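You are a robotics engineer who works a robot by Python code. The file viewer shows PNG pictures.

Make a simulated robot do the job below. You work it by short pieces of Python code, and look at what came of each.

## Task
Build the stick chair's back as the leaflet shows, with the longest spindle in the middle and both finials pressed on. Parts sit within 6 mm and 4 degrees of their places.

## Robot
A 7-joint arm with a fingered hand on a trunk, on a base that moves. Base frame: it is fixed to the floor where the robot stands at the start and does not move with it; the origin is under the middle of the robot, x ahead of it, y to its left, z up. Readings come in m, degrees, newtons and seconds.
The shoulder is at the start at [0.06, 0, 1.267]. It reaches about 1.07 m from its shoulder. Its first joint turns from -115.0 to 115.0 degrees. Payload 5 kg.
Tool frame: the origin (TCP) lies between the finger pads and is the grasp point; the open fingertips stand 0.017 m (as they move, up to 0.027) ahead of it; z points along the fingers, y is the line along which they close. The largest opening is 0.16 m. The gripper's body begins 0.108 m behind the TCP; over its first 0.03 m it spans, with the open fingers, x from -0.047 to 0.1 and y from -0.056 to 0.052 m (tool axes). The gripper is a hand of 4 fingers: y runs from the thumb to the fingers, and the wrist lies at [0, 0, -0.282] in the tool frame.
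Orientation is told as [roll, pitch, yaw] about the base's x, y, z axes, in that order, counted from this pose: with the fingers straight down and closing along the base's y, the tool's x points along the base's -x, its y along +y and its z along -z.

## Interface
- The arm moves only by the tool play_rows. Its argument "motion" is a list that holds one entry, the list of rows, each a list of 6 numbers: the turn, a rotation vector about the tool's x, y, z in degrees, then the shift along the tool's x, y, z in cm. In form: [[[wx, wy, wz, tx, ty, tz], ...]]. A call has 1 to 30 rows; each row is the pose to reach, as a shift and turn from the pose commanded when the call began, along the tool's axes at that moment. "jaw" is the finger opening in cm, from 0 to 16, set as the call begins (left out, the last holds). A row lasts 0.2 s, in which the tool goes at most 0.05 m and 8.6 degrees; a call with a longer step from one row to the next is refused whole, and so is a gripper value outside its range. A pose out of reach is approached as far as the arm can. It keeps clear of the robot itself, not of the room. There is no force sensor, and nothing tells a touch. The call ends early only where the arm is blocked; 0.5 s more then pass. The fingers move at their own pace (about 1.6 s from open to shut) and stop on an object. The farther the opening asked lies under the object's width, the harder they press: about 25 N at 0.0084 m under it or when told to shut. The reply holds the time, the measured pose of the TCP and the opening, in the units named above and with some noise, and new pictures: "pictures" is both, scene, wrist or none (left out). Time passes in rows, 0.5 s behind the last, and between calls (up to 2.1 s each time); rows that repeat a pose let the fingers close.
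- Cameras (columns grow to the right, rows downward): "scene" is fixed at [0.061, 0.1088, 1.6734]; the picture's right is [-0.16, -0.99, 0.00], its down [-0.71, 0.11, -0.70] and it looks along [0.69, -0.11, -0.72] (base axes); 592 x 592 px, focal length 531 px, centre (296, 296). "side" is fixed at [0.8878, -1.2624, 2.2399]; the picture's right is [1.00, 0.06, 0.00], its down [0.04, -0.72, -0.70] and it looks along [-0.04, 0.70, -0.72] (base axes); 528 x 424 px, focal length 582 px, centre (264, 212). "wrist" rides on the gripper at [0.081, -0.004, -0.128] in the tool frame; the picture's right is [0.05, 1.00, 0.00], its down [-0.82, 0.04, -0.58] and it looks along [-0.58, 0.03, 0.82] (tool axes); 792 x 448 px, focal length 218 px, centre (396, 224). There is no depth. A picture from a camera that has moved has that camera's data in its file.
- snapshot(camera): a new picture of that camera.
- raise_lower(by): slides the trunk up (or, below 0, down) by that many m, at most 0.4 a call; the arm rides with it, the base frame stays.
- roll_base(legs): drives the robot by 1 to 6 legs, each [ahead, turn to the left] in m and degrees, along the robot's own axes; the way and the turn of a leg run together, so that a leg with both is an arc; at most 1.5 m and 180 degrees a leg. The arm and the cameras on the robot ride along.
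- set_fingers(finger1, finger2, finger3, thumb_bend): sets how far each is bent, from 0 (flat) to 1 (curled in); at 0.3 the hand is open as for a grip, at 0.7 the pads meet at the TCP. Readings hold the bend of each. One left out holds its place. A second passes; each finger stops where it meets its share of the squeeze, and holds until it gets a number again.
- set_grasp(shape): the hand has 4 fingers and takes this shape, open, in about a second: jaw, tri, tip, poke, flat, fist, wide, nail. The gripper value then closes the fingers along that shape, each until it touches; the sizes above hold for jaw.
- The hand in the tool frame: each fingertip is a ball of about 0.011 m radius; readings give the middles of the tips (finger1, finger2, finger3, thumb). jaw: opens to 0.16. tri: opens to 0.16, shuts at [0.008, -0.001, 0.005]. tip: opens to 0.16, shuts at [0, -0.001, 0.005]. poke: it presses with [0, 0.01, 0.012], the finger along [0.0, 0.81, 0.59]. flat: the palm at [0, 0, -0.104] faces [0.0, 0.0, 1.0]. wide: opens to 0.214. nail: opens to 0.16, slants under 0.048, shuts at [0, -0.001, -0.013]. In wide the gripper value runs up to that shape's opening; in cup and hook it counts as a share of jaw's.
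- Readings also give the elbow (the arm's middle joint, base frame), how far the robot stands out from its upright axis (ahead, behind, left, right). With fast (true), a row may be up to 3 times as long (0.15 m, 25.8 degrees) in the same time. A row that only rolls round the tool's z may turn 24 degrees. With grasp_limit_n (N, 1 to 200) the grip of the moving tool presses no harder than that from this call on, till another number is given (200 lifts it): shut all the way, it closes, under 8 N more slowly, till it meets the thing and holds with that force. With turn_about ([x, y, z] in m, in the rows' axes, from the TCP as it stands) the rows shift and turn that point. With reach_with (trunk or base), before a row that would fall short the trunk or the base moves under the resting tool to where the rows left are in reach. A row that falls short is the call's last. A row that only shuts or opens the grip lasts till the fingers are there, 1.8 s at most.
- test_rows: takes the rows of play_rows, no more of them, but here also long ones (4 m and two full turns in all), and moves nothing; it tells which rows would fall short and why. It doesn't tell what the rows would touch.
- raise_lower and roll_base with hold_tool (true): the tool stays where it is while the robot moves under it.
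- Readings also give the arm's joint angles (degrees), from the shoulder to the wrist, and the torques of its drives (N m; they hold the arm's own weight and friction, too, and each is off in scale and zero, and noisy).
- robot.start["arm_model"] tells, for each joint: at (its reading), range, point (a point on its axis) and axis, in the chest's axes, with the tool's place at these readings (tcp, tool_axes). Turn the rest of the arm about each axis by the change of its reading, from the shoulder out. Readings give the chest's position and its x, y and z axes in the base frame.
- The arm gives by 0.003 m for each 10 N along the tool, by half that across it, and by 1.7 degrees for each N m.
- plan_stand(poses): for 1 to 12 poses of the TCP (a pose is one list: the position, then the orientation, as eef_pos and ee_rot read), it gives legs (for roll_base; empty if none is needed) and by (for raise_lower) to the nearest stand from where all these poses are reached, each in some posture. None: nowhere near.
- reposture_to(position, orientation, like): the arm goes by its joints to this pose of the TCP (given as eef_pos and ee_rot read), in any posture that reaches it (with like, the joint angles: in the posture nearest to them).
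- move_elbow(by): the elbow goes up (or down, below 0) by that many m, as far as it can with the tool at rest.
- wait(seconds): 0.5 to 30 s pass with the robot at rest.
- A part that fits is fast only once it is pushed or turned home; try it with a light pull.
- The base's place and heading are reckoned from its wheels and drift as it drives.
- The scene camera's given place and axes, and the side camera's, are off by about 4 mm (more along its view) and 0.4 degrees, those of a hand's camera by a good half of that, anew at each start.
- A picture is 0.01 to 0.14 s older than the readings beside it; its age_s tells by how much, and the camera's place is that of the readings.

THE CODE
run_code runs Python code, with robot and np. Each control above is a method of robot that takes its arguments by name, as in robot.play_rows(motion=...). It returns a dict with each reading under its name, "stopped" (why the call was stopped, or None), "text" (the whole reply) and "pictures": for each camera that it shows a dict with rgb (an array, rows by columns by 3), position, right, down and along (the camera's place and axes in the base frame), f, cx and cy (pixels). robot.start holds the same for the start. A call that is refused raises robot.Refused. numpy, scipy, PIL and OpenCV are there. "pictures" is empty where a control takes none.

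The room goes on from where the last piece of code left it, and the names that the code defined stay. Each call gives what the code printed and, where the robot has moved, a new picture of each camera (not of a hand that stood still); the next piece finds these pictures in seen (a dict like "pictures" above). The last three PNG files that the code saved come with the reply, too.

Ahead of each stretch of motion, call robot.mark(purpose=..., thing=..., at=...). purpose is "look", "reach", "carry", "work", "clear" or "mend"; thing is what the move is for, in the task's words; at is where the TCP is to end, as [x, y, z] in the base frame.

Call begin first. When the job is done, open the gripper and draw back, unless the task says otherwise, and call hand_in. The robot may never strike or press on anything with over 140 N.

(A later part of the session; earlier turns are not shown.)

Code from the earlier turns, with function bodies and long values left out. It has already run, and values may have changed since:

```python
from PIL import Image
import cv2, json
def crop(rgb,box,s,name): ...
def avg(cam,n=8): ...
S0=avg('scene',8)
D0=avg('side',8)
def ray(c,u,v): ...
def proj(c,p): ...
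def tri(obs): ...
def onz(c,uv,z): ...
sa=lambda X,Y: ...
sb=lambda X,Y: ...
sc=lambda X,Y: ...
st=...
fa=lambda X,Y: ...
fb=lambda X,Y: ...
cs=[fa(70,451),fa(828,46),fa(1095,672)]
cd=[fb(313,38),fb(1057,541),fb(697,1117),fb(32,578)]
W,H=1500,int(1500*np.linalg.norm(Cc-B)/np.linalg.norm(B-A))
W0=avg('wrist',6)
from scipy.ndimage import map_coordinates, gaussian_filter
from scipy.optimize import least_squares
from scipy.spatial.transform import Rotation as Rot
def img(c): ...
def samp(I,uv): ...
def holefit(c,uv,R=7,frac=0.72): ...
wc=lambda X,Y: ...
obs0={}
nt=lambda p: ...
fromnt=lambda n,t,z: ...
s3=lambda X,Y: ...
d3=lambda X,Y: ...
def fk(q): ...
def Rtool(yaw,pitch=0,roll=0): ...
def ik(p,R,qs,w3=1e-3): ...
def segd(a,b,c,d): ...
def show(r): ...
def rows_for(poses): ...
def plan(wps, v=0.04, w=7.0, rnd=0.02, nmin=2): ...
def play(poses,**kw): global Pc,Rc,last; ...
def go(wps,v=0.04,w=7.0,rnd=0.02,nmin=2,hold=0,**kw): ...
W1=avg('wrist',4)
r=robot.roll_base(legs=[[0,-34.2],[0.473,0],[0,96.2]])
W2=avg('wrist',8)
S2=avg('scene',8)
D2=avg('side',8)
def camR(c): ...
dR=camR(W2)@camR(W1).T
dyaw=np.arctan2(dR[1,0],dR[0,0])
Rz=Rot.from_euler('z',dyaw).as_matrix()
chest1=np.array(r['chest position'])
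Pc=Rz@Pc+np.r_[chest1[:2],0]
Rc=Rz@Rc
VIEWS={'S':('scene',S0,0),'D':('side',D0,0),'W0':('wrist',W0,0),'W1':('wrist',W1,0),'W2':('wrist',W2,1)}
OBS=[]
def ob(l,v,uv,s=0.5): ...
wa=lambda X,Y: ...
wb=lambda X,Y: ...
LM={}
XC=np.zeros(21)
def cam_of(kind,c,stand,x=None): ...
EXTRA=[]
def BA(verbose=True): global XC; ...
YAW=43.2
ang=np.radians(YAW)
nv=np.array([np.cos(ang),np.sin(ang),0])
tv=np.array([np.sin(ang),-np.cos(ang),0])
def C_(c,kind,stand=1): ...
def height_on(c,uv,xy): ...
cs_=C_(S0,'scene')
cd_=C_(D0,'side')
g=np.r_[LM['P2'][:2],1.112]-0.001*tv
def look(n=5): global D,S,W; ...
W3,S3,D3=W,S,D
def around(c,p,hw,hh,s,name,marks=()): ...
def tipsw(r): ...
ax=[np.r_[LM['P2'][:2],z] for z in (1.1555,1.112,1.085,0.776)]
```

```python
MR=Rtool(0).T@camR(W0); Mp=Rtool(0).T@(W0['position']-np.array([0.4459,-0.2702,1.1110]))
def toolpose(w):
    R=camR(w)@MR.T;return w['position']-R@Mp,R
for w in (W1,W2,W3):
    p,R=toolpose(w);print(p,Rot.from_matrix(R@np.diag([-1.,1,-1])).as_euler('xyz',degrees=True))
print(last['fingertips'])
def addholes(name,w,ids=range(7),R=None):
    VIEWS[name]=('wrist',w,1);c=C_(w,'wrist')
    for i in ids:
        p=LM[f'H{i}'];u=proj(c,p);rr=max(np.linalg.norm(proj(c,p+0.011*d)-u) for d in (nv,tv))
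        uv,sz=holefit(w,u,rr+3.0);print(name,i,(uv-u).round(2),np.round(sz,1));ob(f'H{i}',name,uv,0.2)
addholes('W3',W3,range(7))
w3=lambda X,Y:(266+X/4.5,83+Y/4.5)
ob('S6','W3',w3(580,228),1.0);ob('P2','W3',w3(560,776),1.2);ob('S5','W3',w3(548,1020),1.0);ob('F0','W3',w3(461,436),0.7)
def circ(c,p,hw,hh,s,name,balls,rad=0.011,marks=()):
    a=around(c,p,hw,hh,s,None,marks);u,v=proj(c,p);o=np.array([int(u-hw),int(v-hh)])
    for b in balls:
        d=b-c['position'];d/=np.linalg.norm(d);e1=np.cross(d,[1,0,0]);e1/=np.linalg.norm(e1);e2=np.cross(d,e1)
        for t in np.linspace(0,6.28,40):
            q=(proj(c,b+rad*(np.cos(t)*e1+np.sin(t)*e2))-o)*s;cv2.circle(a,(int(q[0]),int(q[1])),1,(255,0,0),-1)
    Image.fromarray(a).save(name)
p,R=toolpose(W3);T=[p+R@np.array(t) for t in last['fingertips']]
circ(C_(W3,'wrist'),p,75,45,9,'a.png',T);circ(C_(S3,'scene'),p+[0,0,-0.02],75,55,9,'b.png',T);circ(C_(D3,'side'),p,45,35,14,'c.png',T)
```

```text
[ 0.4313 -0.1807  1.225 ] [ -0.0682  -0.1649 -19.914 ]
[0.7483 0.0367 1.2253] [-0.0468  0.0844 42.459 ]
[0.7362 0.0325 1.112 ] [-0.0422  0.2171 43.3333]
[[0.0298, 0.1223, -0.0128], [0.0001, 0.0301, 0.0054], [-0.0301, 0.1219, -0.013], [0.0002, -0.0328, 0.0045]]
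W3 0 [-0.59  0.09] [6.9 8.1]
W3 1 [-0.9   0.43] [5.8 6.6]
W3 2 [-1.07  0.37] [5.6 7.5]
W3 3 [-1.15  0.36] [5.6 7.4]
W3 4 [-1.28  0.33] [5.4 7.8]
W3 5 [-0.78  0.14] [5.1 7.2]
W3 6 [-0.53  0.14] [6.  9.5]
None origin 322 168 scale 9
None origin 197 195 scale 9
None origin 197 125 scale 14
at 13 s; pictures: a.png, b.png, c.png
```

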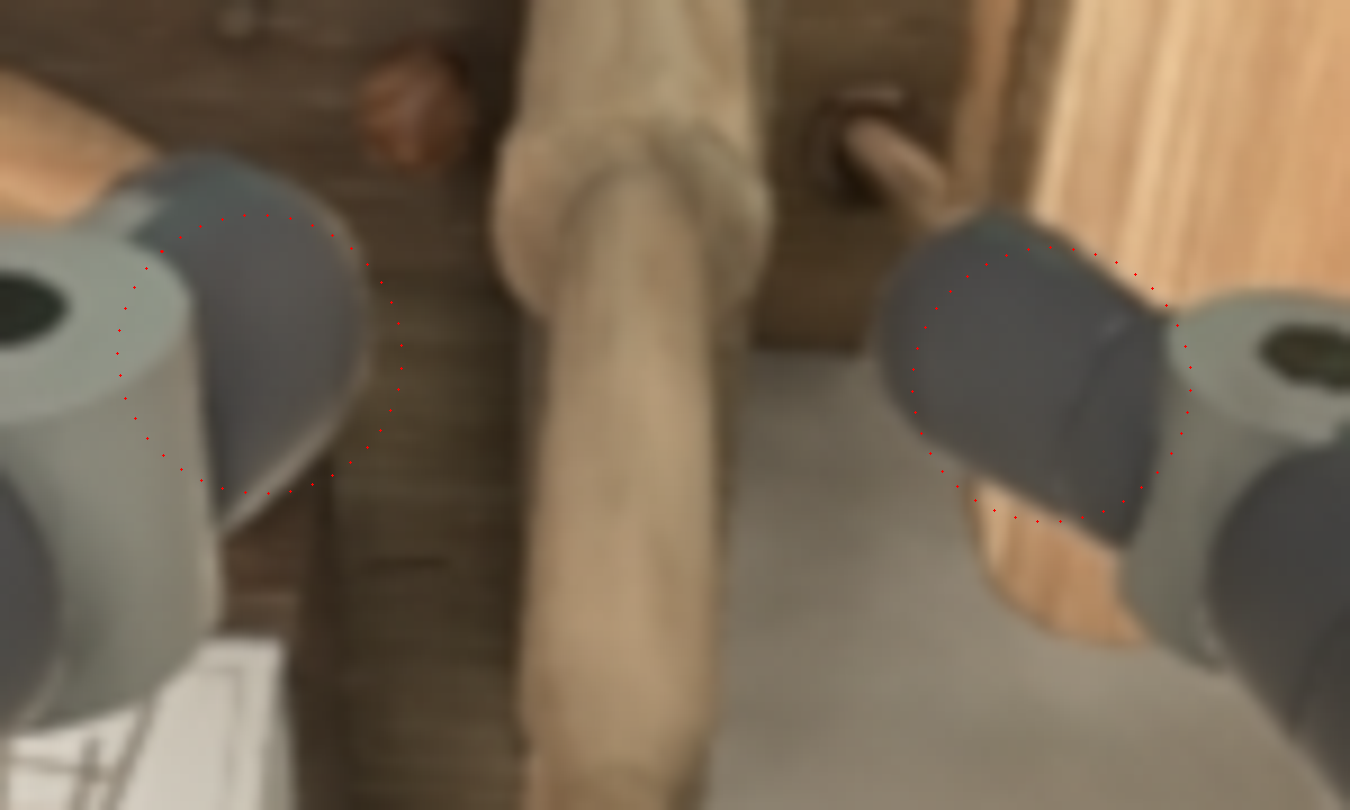

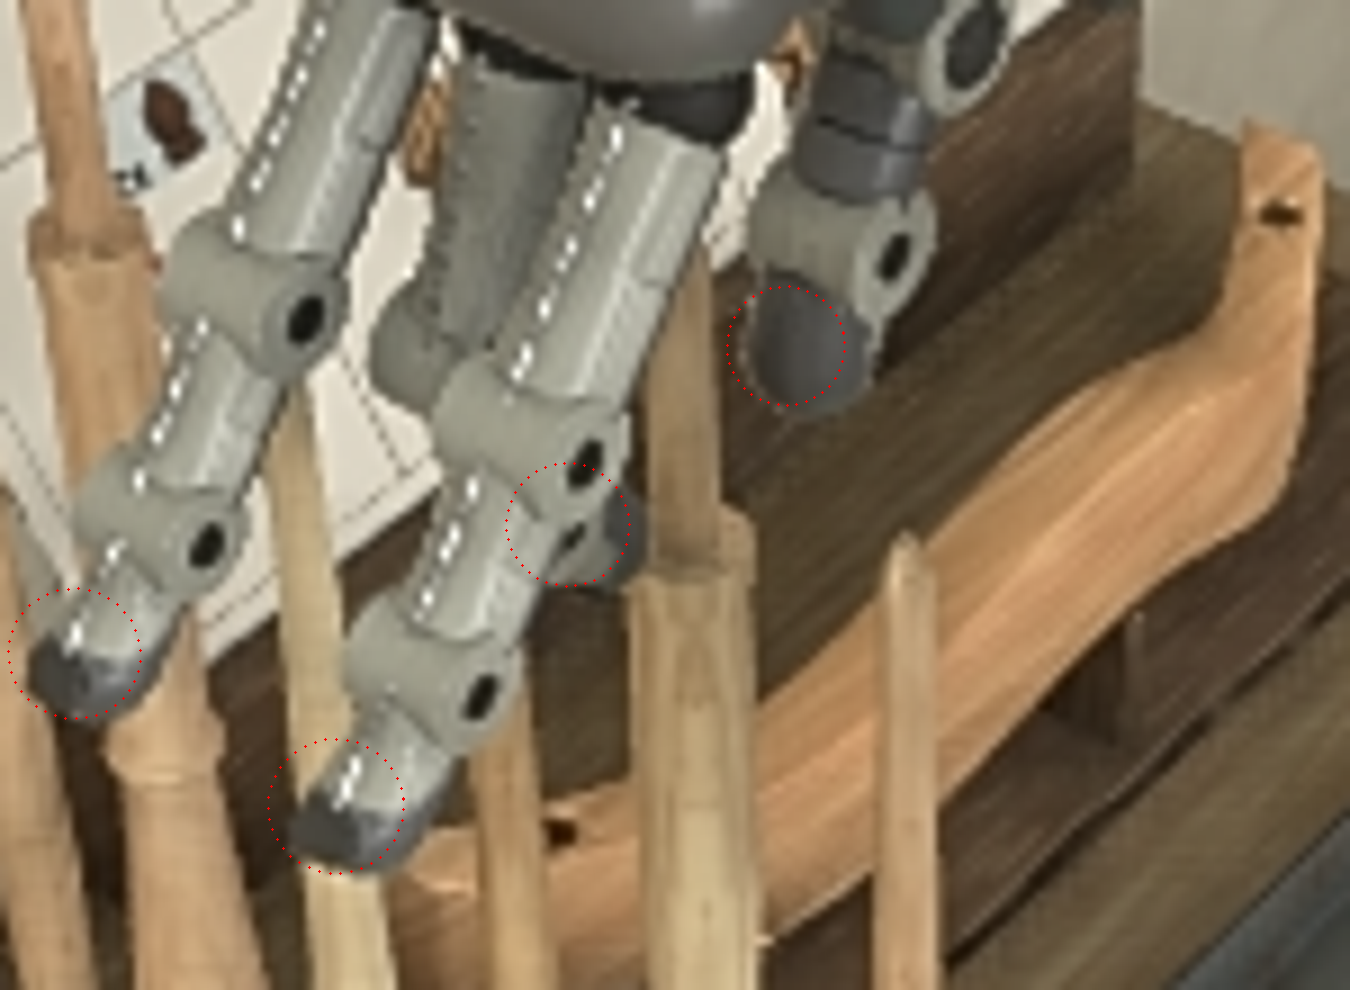

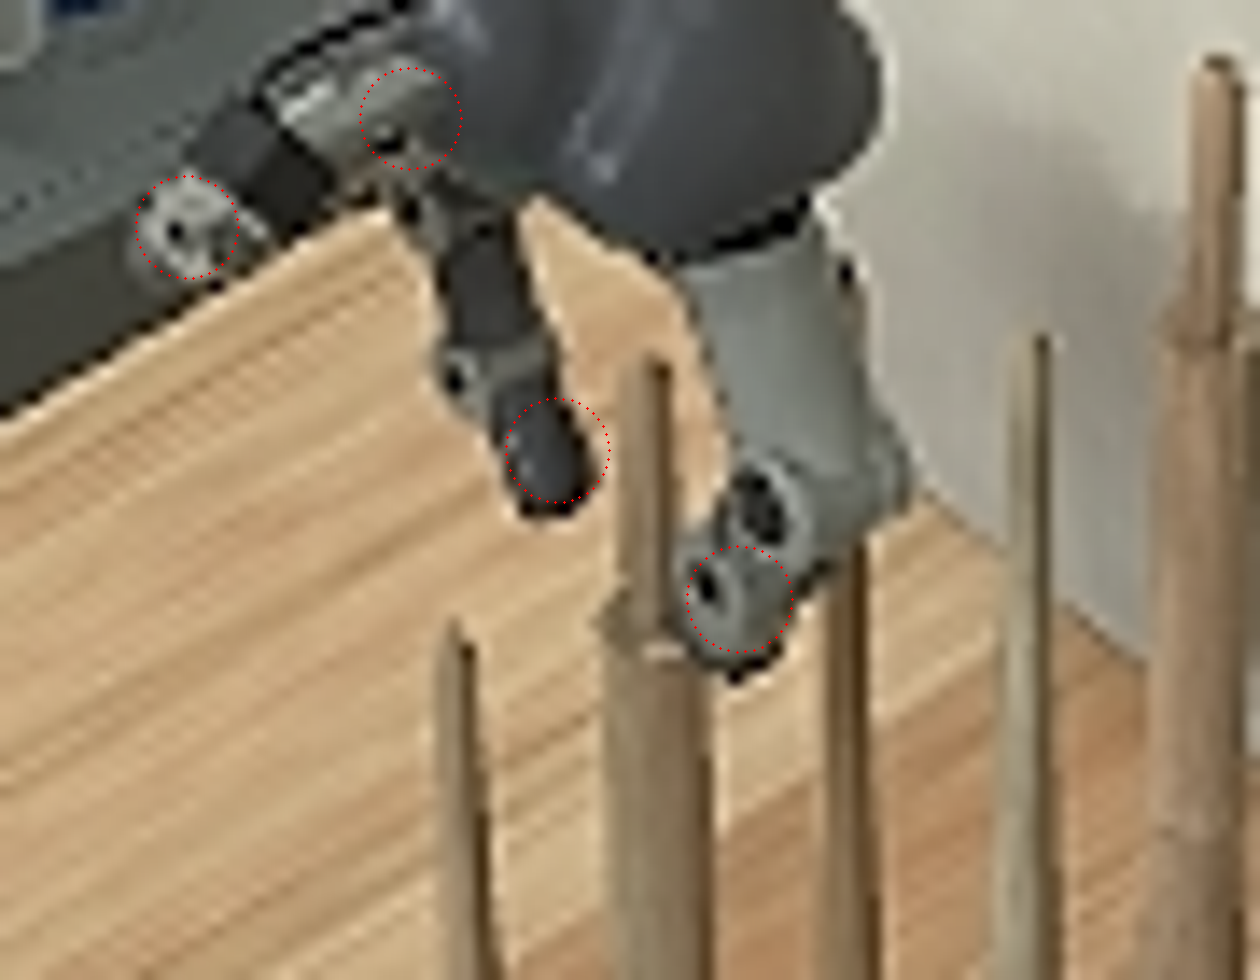

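```python
HOBS=[] # (cam kind, picture, wrist picture, tool point, uv, sigma)
tp=[np.array(t) for t in last['fingertips']]
def hob(kind,c,w,t,duv,s):
    p,R=toolpose(w);HOBS.append((kind,c,w,t,proj(C_(c,kind),p+R@t)+np.array(duv),s))
hob('wrist',W3,W3,tp[1],(-4.2,-2.2),1.0);hob('wrist',W3,W3,tp[3],(-4.2,-3.8),1.5)
hob('scene',S3,W3,tp[3],(2.2,0.9),0.6);hob('scene',S3,W3,tp[0],(2.2,0.3),0.6);hob('scene',S3,W3,tp[2],(2.1,0.0),0.6)
hob('side',D3,W3,tp[1],(-0.8,0.8),0.5);hob('side',D3,W3,tp[3],(-0.6,1.2),0.7)
DELTA=np.zeros(3);VN={}
def BA(verbose=True,only=None):
    global XC,DELTA
    names=sorted({o[0] for o in OBS});cams={k:cam_of(*v) for k,v in VIEWS.items()}
    for n in names:
        if n not in LM: LM[n]=tri([(cams[o[1]],o[2]) for o in OBS if o[0]==n])[0]
    sig=np.r_[[0.005]*3,[np.radians(.4)]*3,[0.005]*3,[np.radians(.4)]*3,[0.0025]*3,[np.radians(.25)]*3,0.01,0.01,np.radians(0.7),[0.0015]*3]
    byv={v:[o for o in OBS if o[1]==v] for v in VIEWS};byv={k:v for k,v in byv.items() if v}
    wv=[v for v in byv if VIEWS[v][0]=='wrist'];nL=3*len(names);vs=np.r_[[0.0004]*3,[0.0007]*3]
    idx={n:i for i,n in enumerate(names)}
    arr={v:(np.array([idx[o[0]] for o in os_]),np.array([o[2] for o in os_]),np.array([o[3] for o in os_])[:,None]) for v,os_ in byv.items()}
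    HT=[toolpose(h[2]) for h in HOBS]
    def f(x,det=False):
        LA=x[24:24+nL].reshape(-1,3);L=dict(zip(names,LA));V=dict(zip(wv,x[24+nL:].reshape(-1,6)));res=[x[:24]/sig];D=[]
        for v,(ii,uv,s) in arr.items():
            xx=x[:21]
            if v in V: xx=xx.copy();xx[12:18]+=V[v];res.append(V[v]/vs)
            e=proj(cam_of(*VIEWS[v],xx),LA[ii])-uv;res.append((e/s).ravel())
            if det: D+=[(o[0],v,ee.round(2)) for o,ee in zip(byv[v],e) if np.linalg.norm(ee)>2.5*o[3]]
        for (kind,c,w,t,uv,s),(p,R) in zip(HOBS,HT):
            e=proj(cam_of(kind,c,1,x[:21]),p+R@(t+x[21:24]))-uv;res.append(e/s)
            if det: D.append(('hand',kind,e.round(1)))
        hz=np.array([L[f'H{i}'][2] for i in range(7)]);res.append((hz-hz.mean())/0.0003)
        res.append([(L['TC0'][2]-L['TC1'][2])/0.0005,(L['L0'][2]-L['L1'][2])/0.0005,(L['L2'][2]-L['L3'][2])/0.0005,(L['RH0'][2]-L['RH1'][2])/0.001,(L['F0'][2]-L['F1'][2])/0.001])
        for g in EXTRA: res.append(g(L,x[:21]))
        return D if det else np.concatenate(res)
    x0=np.r_[XC,DELTA,np.concatenate([LM[n] for n in names]),np.concatenate([VN.get(v,np.zeros(6)) for v in wv])]
    r=least_squares(f,x0,loss='soft_l1',f_scale=2,x_scale=1e-3,max_nfev=12);XC=r.x[:21];DELTA=r.x[21:24]
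    for n,p in zip(names,r.x[24:24+nL].reshape(-1,3)):LM[n]=p
    for v,p in zip(wv,r.x[24+nL:].reshape(-1,6)):VN[v]=p
    sd=np.sqrt(np.diag(np.linalg.inv(r.jac.T@r.jac)))
    if verbose:
        print('cost',r.cost,'n',len(r.fun));print('cal',np.round(r.x[:24]*1000,1));print('sd',np.round(sd[:24]*1000,1));print(f(r.x,True))
        for n,s in zip(names,sd[24:24+nL].reshape(-1,3)):
            if (only is None and not n.endswith('b')) or (only and n in only):print(n,LM[n],nt(LM[n]),np.round(s*1000,1))
BA()
p,R=toolpose(W3);print('post in hand frame',R.T@(LM['P2']-p)-DELTA, R.T@(LM['P2b']-p)-DELTA)
```

```text
cost 41.533609375388735 n 282
cal [ 0.  -1.1 -1.6 -1.9 -6.8 -3.3 -3.  -0.7  2.8 -1.7  0.4  7.8  2.8  2.4  0.9  1.3  1.6 -1.9  4.8 -3.9  7.7  0.3 -0.7  0.3]
sd [2.6 2.7 2.5 2.5 2.4 3.1 4.2 4.  4.1 2.1 2.3 3.  1.4 1.4 1.5 2.4 2.2 2.6 2.7 2.2 2.9 1.3 1.3 1.3]
[('H0', 'D', array([0.58, 0.36])), ('hand', 'wrist', array([ 0.4, -1.2])), ('hand', 'wrist', array([0.1, 0.2])), ('hand', 'scene', array([-0.3, -0.5])), ('hand', 'scene', array([-0.1, -0.1])), ('hand', 'scene', array([0. , 0.2])), ('hand', 'side', array([ 0.4, -0. ])), ('hand', 'side', array([ 0.2, -0.4]))]
F0 [0.8681 0.0812 0.7723] [0.6884 0.535  0.7723] [2.1 2.2 3. ]
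F1 [ 1.1543 -0.2497  0.7723] [0.6705 0.9722 0.7723] [2.9 2.5 2.9]
G [0.9662 0.2482 1.1364] [0.8742 0.4805 1.1364] [2.3 2.1 2.1]
H0 [0.6532 0.1943 0.6691] [0.6092 0.3055 0.6691] [1.8 2.  2.7]
H1 [0.5947 0.2149 0.6689] [0.5806 0.2504 0.6689] [1.8 2.  2.7]
H2 [0.5447 0.2434 0.6687] [0.5637 0.1954 0.6687] [1.9 2.1 2.7]
H3 [0.5031 0.2795 0.6684] [0.558  0.1406 0.6684] [1.9 2.2 2.7]
H4 [0.4692 0.324  0.6684] [0.5638 0.085  0.6684] [2.  2.3 2.7]
H5 [0.4432 0.3759 0.6689] [0.5804 0.0293 0.6689] [2.2 2.5 2.7]
H6 [0.4254 0.4359 0.6695] [ 0.6085 -0.0266  0.6695] [2.3 2.7 2.7]
L0 [1.1098 0.2583 1.074 ] [0.9859 0.5714 1.074 ] [2.3 2.3 2.2]
L1 [ 1.3963 -0.0497  1.074 ] [0.9839 0.992  1.074 ] [2.8 2.7 2.2]
L2 [ 1.2889 -0.154   0.8142] [0.8342 0.9945 0.8142] [2.8 2.6 2.7]
L3 [0.9985 0.1537 0.8142] [0.8331 0.5714 0.8142] [2.2 2.5 2.8]
P1 [0.8522 0.1401 1.1545] [0.7172 0.4813 1.1545] [2.  1.8 2. ]
P2 [0.7385 0.0336 1.1555] [0.5613 0.481  1.1555] [1.6 1.5 1.7]
RH0 [0.9456 0.0489 0.8064] [0.7228 0.6117 0.8064] [1.9 2.  2.5]
RH1 [ 1.1729 -0.1912  0.8065] [0.7241 0.9423 0.8065] [2.4 2.4 2.5]
S2 [0.9277 0.2121 1.1361] [0.8215 0.4805 1.1361] [2.4 2.  2.2]
S3 [0.8905 0.1763 1.1364] [0.7698 0.4811 1.1364] [2.2 1.9 2.1]
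S4 [0.8138 0.105  1.1099] [0.6651 0.4805 1.1099] [1.9 1.7 2. ]
S5 [0.7754 0.0684 1.1547] [0.6121 0.4809 1.1547] [1.7 1.6 1.7]
S6 [ 0.701  -0.0024  1.1103] [0.5093 0.4816 1.1103] [1.5 1.4 1.9]
TC0 [ 0.6305 -0.0154  0.7362] [0.4491 0.4429 0.7362] [1.9 2.  2.9]
TC1 [ 1.0432 -0.4534  0.7362] [0.4501 1.0447 0.7362] [3.1 2.7 2.9]
post in hand frame [-0.0025 -0.0001 -0.0439] [-0.0037  0.0004  0.3356]
at 13 s; pictures: none, as the robot has not moved
```

```python
go([(Pc+0.0025*nv-0.001*tv,None)],nmin=1)
r=play([(Pc,Rc)]*3,jaw=0);print(r['text'])
Wg=avg('wrist',4);Pg=Pc.copy()
robot.mark(purpose='carry',thing='first post',at=list(LM['H6']+[0,0,0.336]))
r=go([(Pc+[0,0,0.06],None)],v=0.015);print(r['fingertips'])
look()
p,R=toolpose(W);ax=[np.r_[LM['P2'][:2],z+0.06] for z in (1.1555,1.112,1.08,0.776)]
around(C_(W,'wrist'),p,130,130,4.5,'a.png',ax)
around(C_(S,'scene'),ax[-1],50,50,9,'b.png',ax)
around(C_(D,'side'),ax[-1],40,40,10,'c.png',ax)
```

```text
{'stopped': None, 'clock': 13.7, 'eef_pos': [0.7369, 0.0337, 1.1128], 'ee_rot': [0.0, 0.1, 43.5], 'opening': 0.0385, 'joint angles': [29.1, 8.3, 4.2, 126.7, -14.8, 52.7, -109.2], 'chest position': [0.391, -0.2613, 1.2673]}
  cmd [0.7379 0.0344 1.112 ] meas-cmd mm [-1.  -0.7  0.8]
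{'stopped': None, 'clock': 15.8, 'eef_pos': [0.7368, 0.0337, 1.1123], 'ee_rot': [0.1, 0.1, 43.5], 'opening': 0.0082, 'joint angles': [29.1, 8.3, 4.2, 126.8, -14.7, 52.6, -109.3], 'chest position': [0.3911, -0.2612, 1.2673]}
  cmd [0.7379 0.0344 1.112 ] meas-cmd mm [-1.1 -0.7  0.3]
clock: 15.8
eef_pos: [0.7368, 0.0337, 1.1123]
ee_rot: [0.1, 0.1, 43.5]
opening: 0.0082
shape: tip
bend: [0.16, 0.69, 0.16, 0.68]
fingertips: [[0.0308, 0.108, -0.0022], [0.0005, 0.0131, 0.0063], [-0.0292, 0.1078, -0.002], [-0.0002, -0.0159, 0.0039]]
joint angles: [29.1, 8.3, 4.2, 126.8, -14.7, 52.6, -109.3]
joint torques: [0.42, -15.21, -0.03, -10.47, -0.09, 0.15, -0.15]
elbow: [0.4964, -0.154, 1.6442]
joints allow a turn about the tool's z of: [290.0, -60.0]
trunk travel left (down, up): [-0.876, 0.114]
robot x, y, heading: [0.3924, -0.2634, 62.5]
stands out: [0.5, 0.302, 0.345, 0.345]
chest position: [0.3911, -0.2612, 1.2673]
chest axes: [[0.4624, 0.8867, -0.0001], [-0.8867, 0.4624, 0.0], [0.0001, 0.0001, 1.0]]
{'stopped': None, 'clock': 17.4, 'eef_pos': [0.7368, 0.0351, 1.173], 'ee_rot': [0.0, 0.1, 43.5], 'opening': 0.0082, 'joint angles': [29.0, 2.7, 4.1, 123.1, -17.5, 63.6, -113.0], 'chest position': [0.3911, -0.2613, 1.2673]}
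  cmd [0.7379 0.0344 1.172 ] meas-cmd mm [-1.1  0.7  1. ]
[[0.0301, 0.0972, 0.003], [0.0005, 0.0131, 0.0063], [-0.0301, 0.0963, 0.0039], [-0.0003, -0.0157, 0.0032]]
a.png origin 264 80 scale 4.5
b.png origin 226 296 scale 9
c.png origin 205 184 scale 10
at 17 s; pictures: scene, wrist, side, a.png, b.png, c.png
```

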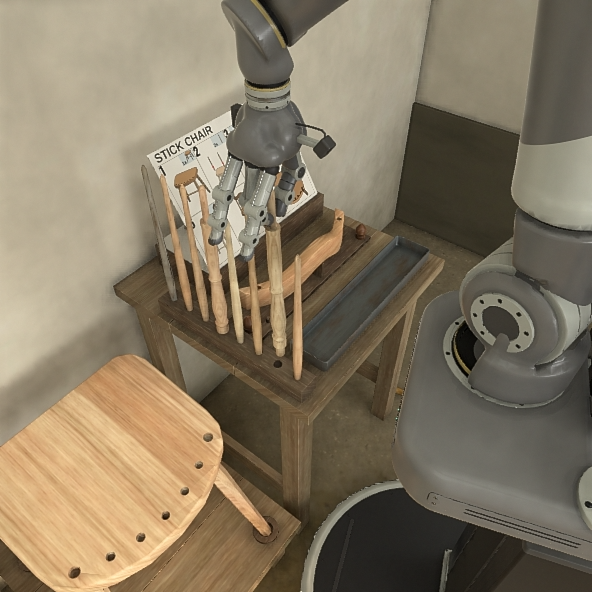

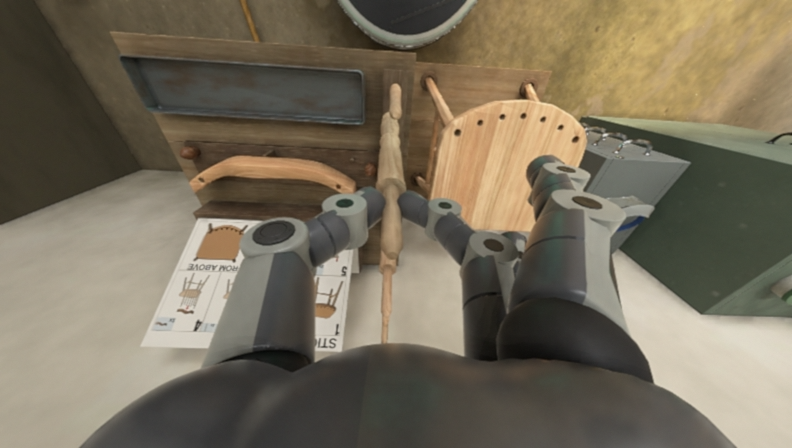

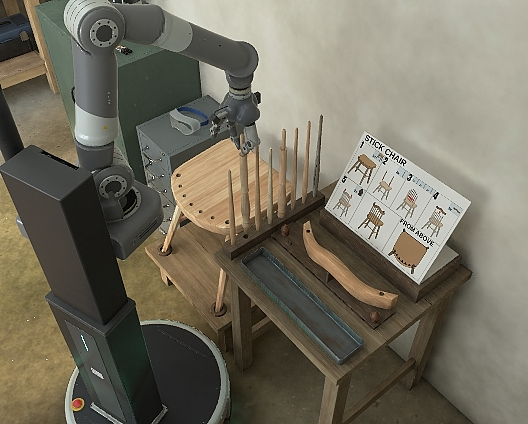

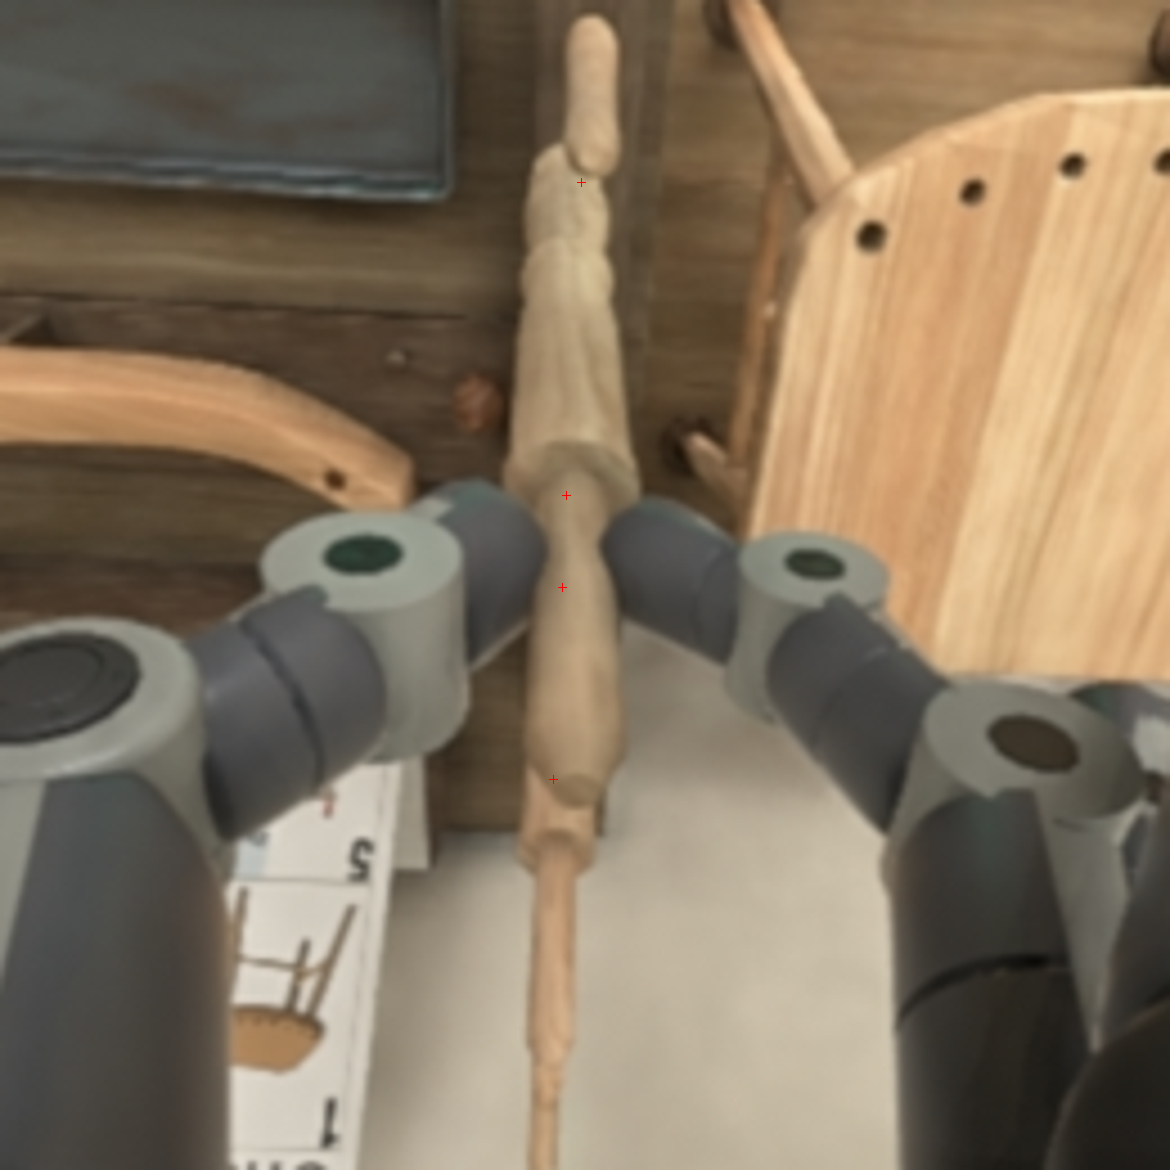

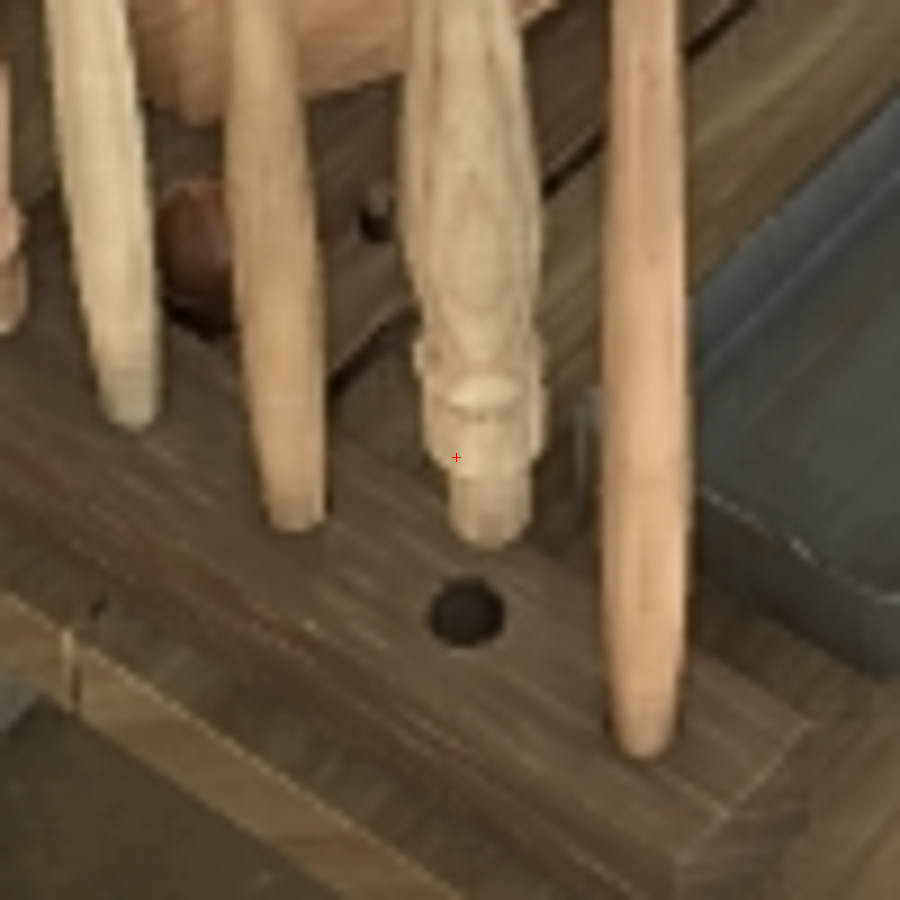

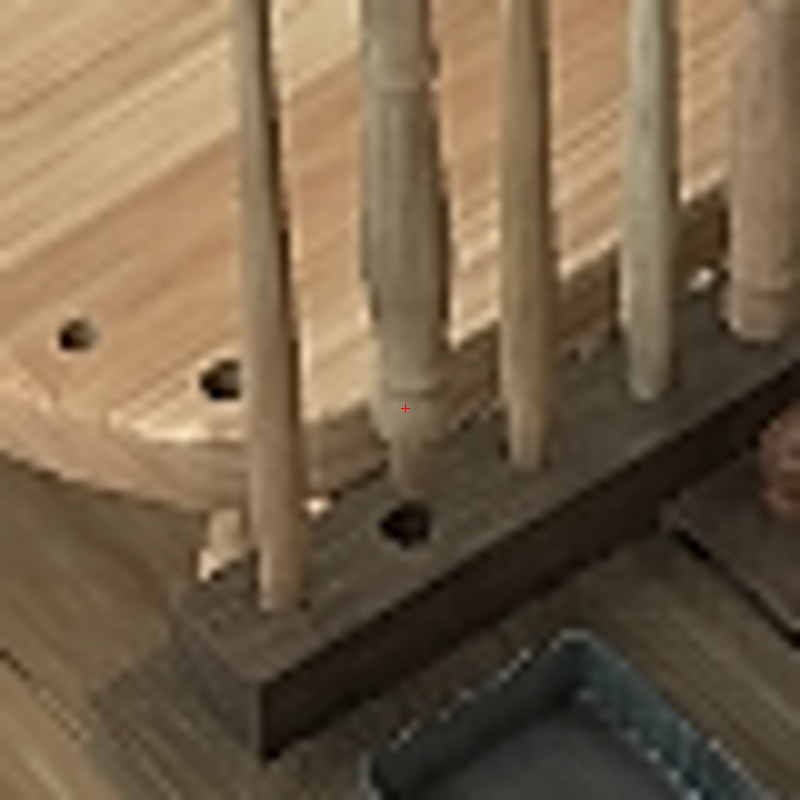

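```python
BGS,BGD=S2,D2
tgt=np.r_[LM['H6'][:2],1.05]-0.006*tv
r=go([(Pc-0.07*tv,None),(tgt+[0,0,0.03]+0.05*tv,None),(tgt,None)],v=0.035,rnd=0.025)
look();W4,S4,D4=W,S,D
p,R=toolpose(W);ax=[np.r_[LM['H6'][:2],z] for z in (0.669,0.684,0.712,1.05)]
around(C_(W,'wrist'),ax[1]+[0,0,0.15],90,90,6,'a.png',ax)
around(C_(S,'scene'),ax[1]+[0,0,0.03],60,50,9,'b.png',ax)
around(C_(D,'side'),ax[1]+[0,0,0.15],50,70,8,'c.png',ax)
```

```text
{'stopped': None, 'clock': 21.3, 'eef_pos': [0.4193, 0.4382, 1.0489], 'ee_rot': [-0.1, 0.2, 43.5], 'opening': 0.0082, 'joint angles': [-17.1, 45.5, 16.3, 79.1, -32.1, 67.4, -53.3], 'chest position': [0.3909, -0.261, 1.2673]}
  cmd [0.4213 0.4403 1.05  ] meas-cmd mm [-2.  -2.1 -1.1]
a.png origin 299 47 scale 6
b.png origin 6 514 scale 9
c.png origin 123 73 scale 8
at 21 s; pictures: scene, wrist, side, a.png, b.png, c.png
```

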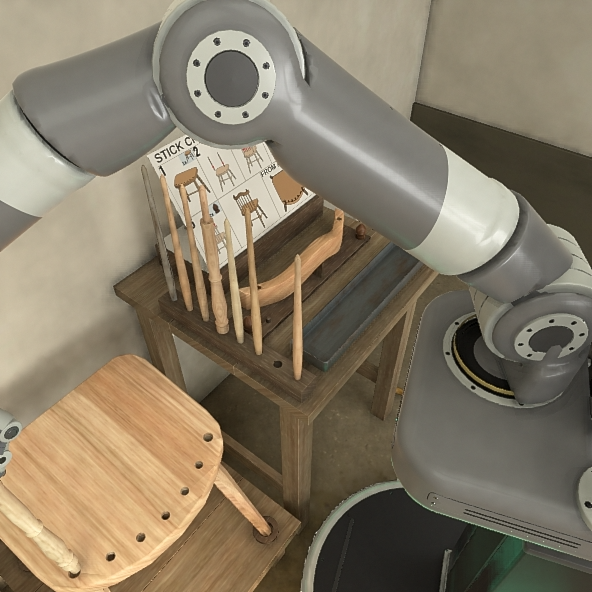

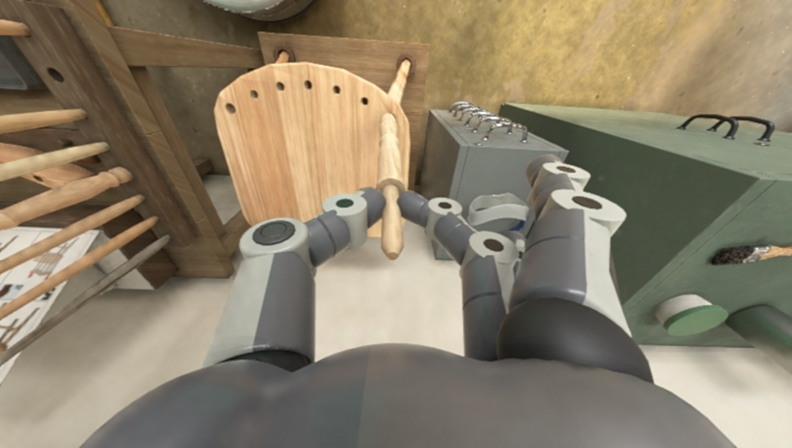

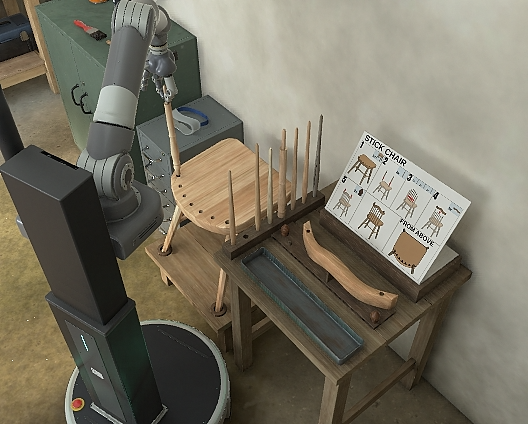

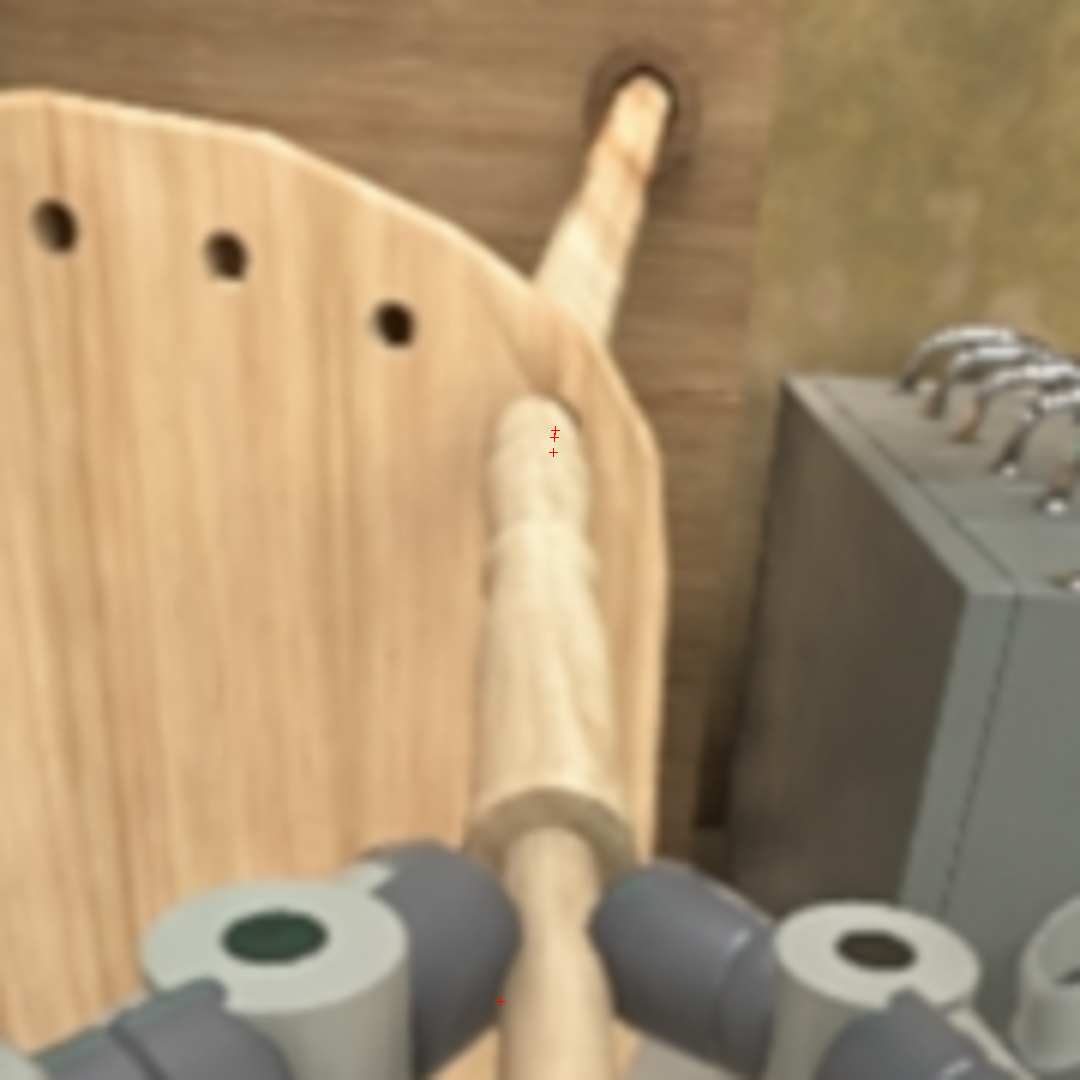

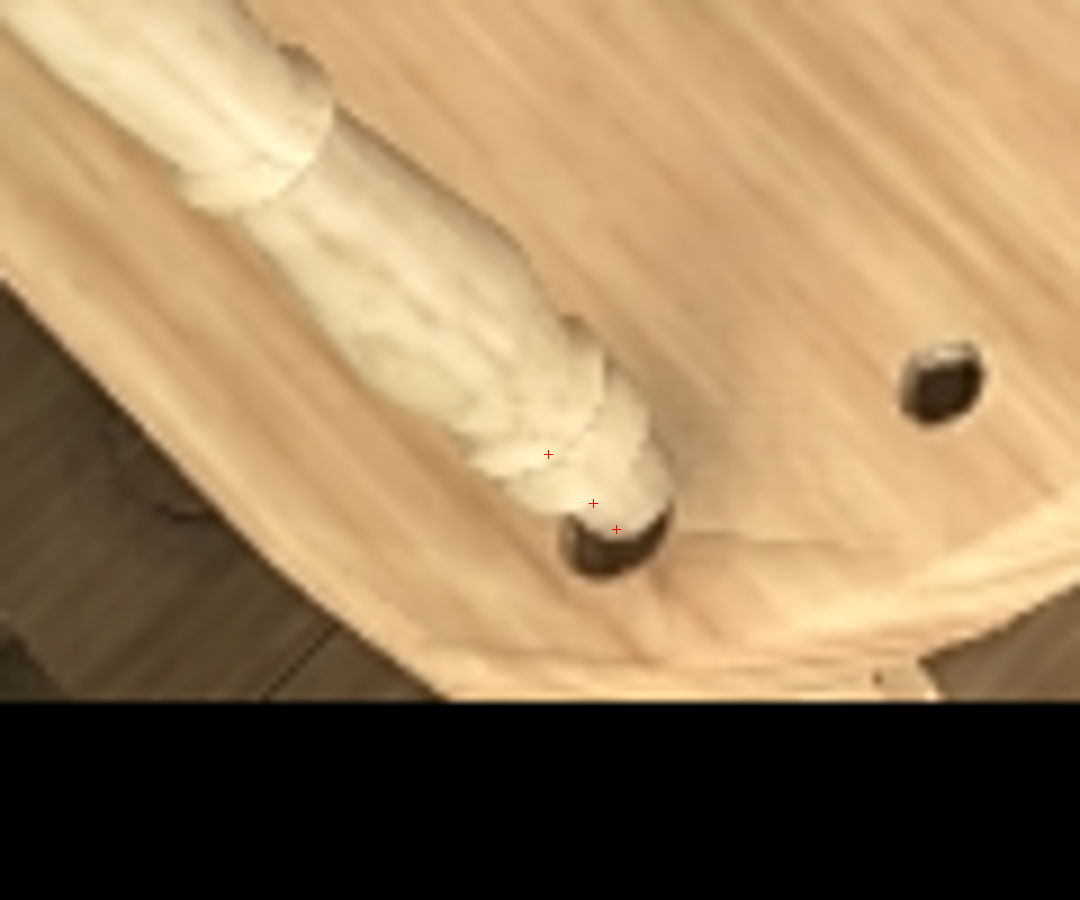

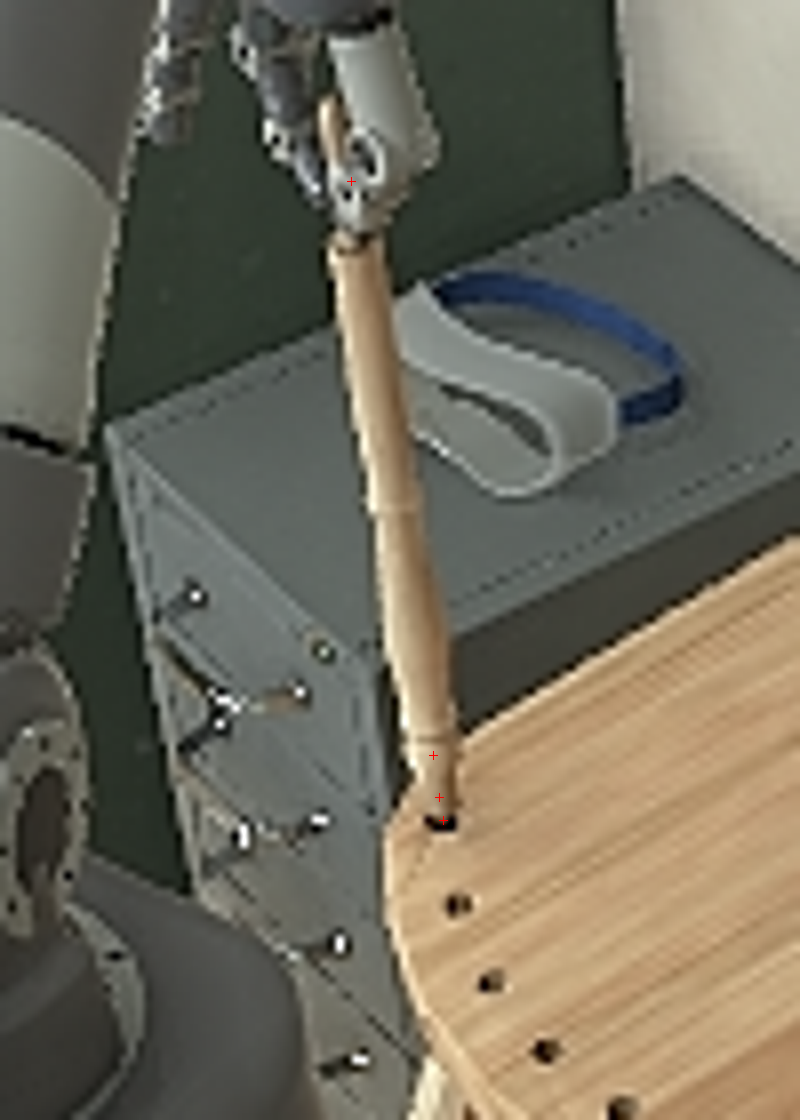

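```python
addholes('W4',W4,range(6));BA(only=[f'H{i}' for i in range(7)]+['P1'])
LAT=np.arange(-30,30.01,0.25)*1e-3
def rect(c,A,B,ss):
    # A: bottom point, B: top point; ss: distances from A
    a=(B-A)/np.linalg.norm(B-A);e=np.cross(A-c['position'],a);e/=np.linalg.norm(e)
    pts=A+ss[:,None,None]*a+LAT[None,:,None]*e;uv=proj(c,pts);I=img(c)
    ok=(uv[...,0]>1)&(uv[...,0]<I.shape[1]-1)&(uv[...,1]>1)&(uv[...,1]<I.shape[0]-1)
    J=np.stack([map_coordinates(I[...,k],[uv[...,1]-0.5,uv[...,0]-0.5],order=3,mode='nearest') for k in range(3)],-1)
    return J,ok.all(1),e
def showrect(cams,A,B,smax,name,lines=None):
    ss=np.arange(-0.02,smax,0.001);out=[]
    for c in cams:
        J,ok,e=rect(c,A,B,ss);J=np.clip(J,0,255).astype(np.uint8);J=cv2.resize(J,(J.shape[1]*2,J.shape[0]*3),interpolation=cv2.INTER_LINEAR)
        m=J.shape[1]//2;J[::6,m]=(255,0,0)
        for k in range(0,len(ss),10): J[3*k,m-80:m+81:20]=(0,0,255)
        out.append(J[::-1])
    Image.fromarray(np.concatenate(out,1)).save(name)
p,R=toolpose(W4)
A=np.r_[LM['H6'][:2],0.685];B=p+R@(np.array([0,-0.001,0.005])+DELTA);print(A,B)
showrect([C_(W4,'wrist'),C_(S4,'scene'),C_(D4,'side')],A,B,0.37,'a.png')
```

```text
W4 0 [-1.89 -0.4 ] [ 8.  12.4]
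W4 1 [-1.12 -0.5 ] [7.1 9.3]
W4 2 [-0.46 -0.54] [7.3 9.7]
W4 3 [-0.1  -0.55] [7.1 9.5]
W4 4 [-0.24 -0.97] [7.  8.6]
W4 5 [-0.12 -0.86] [6.7 8.1]
cost 51.59962207056582 n 300
cal [ 0.4 -1.5 -0.3 -0.4 -5.2 -3.  -1.3  0.1  0.2 -0.6  2.4  8.   2.3  2.3  1.1  1.7  5.2 -1.9  5.7 -5.1  9.6  0.5 -0.6  0.1]
sd [2.3 2.7 1.9 2.1 2.2 2.7 3.9 3.7 3.4 2.  2.2 2.6 1.4 1.4 1.5 2.4 1.3 1.3 2.  1.7 2.5 1.3 1.3 1.3]
[('H0', 'D', array([0.61, 0.3 ])), ('H0', 'W4', array([ 0.5 , -0.14])), ('hand', 'wrist', array([ 0.5, -1.1])), ('hand', 'wrist', array([-0. ,  0.3])), ('hand', 'scene', array([-0.2, -0.6])), ('hand', 'scene', array([-0.2, -0.1])), ('hand', 'scene', array([0. , 0.2])), ('hand', 'side', array([0.5, 0.1])), ('hand', 'side', array([ 0.2, -0.3]))]
H0 [0.6519 0.1943 0.6709] [0.6082 0.3046 0.6709] [1.7 1.7 1.8]
H1 [0.5932 0.2151 0.6704] [0.5797 0.2493 0.6704] [1.7 1.7 1.8]
H2 [0.5432 0.2438 0.67  ] [0.5628 0.1941 0.67  ] [1.7 1.7 1.8]
H3 [0.5014 0.2799 0.6695] [0.5571 0.1392 0.6695] [1.7 1.7 1.8]
H4 [0.4673 0.324  0.6699] [0.5624 0.0838 0.6699] [1.7 1.7 1.8]
H5 [0.4412 0.3758 0.6705] [0.5789 0.0281 0.6705] [1.7 1.7 1.8]
H6 [0.4234 0.4358 0.6711] [ 0.607  -0.0279  0.6711] [1.7 1.8 1.9]
P1 [0.8517 0.1403 1.1547] [0.7169 0.4807 1.1547] [2.  1.7 2. ]
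[0.4234 0.4358 0.685 ] [0.4185 0.4382 1.0439]
at 21 s; pictures: a.png
```

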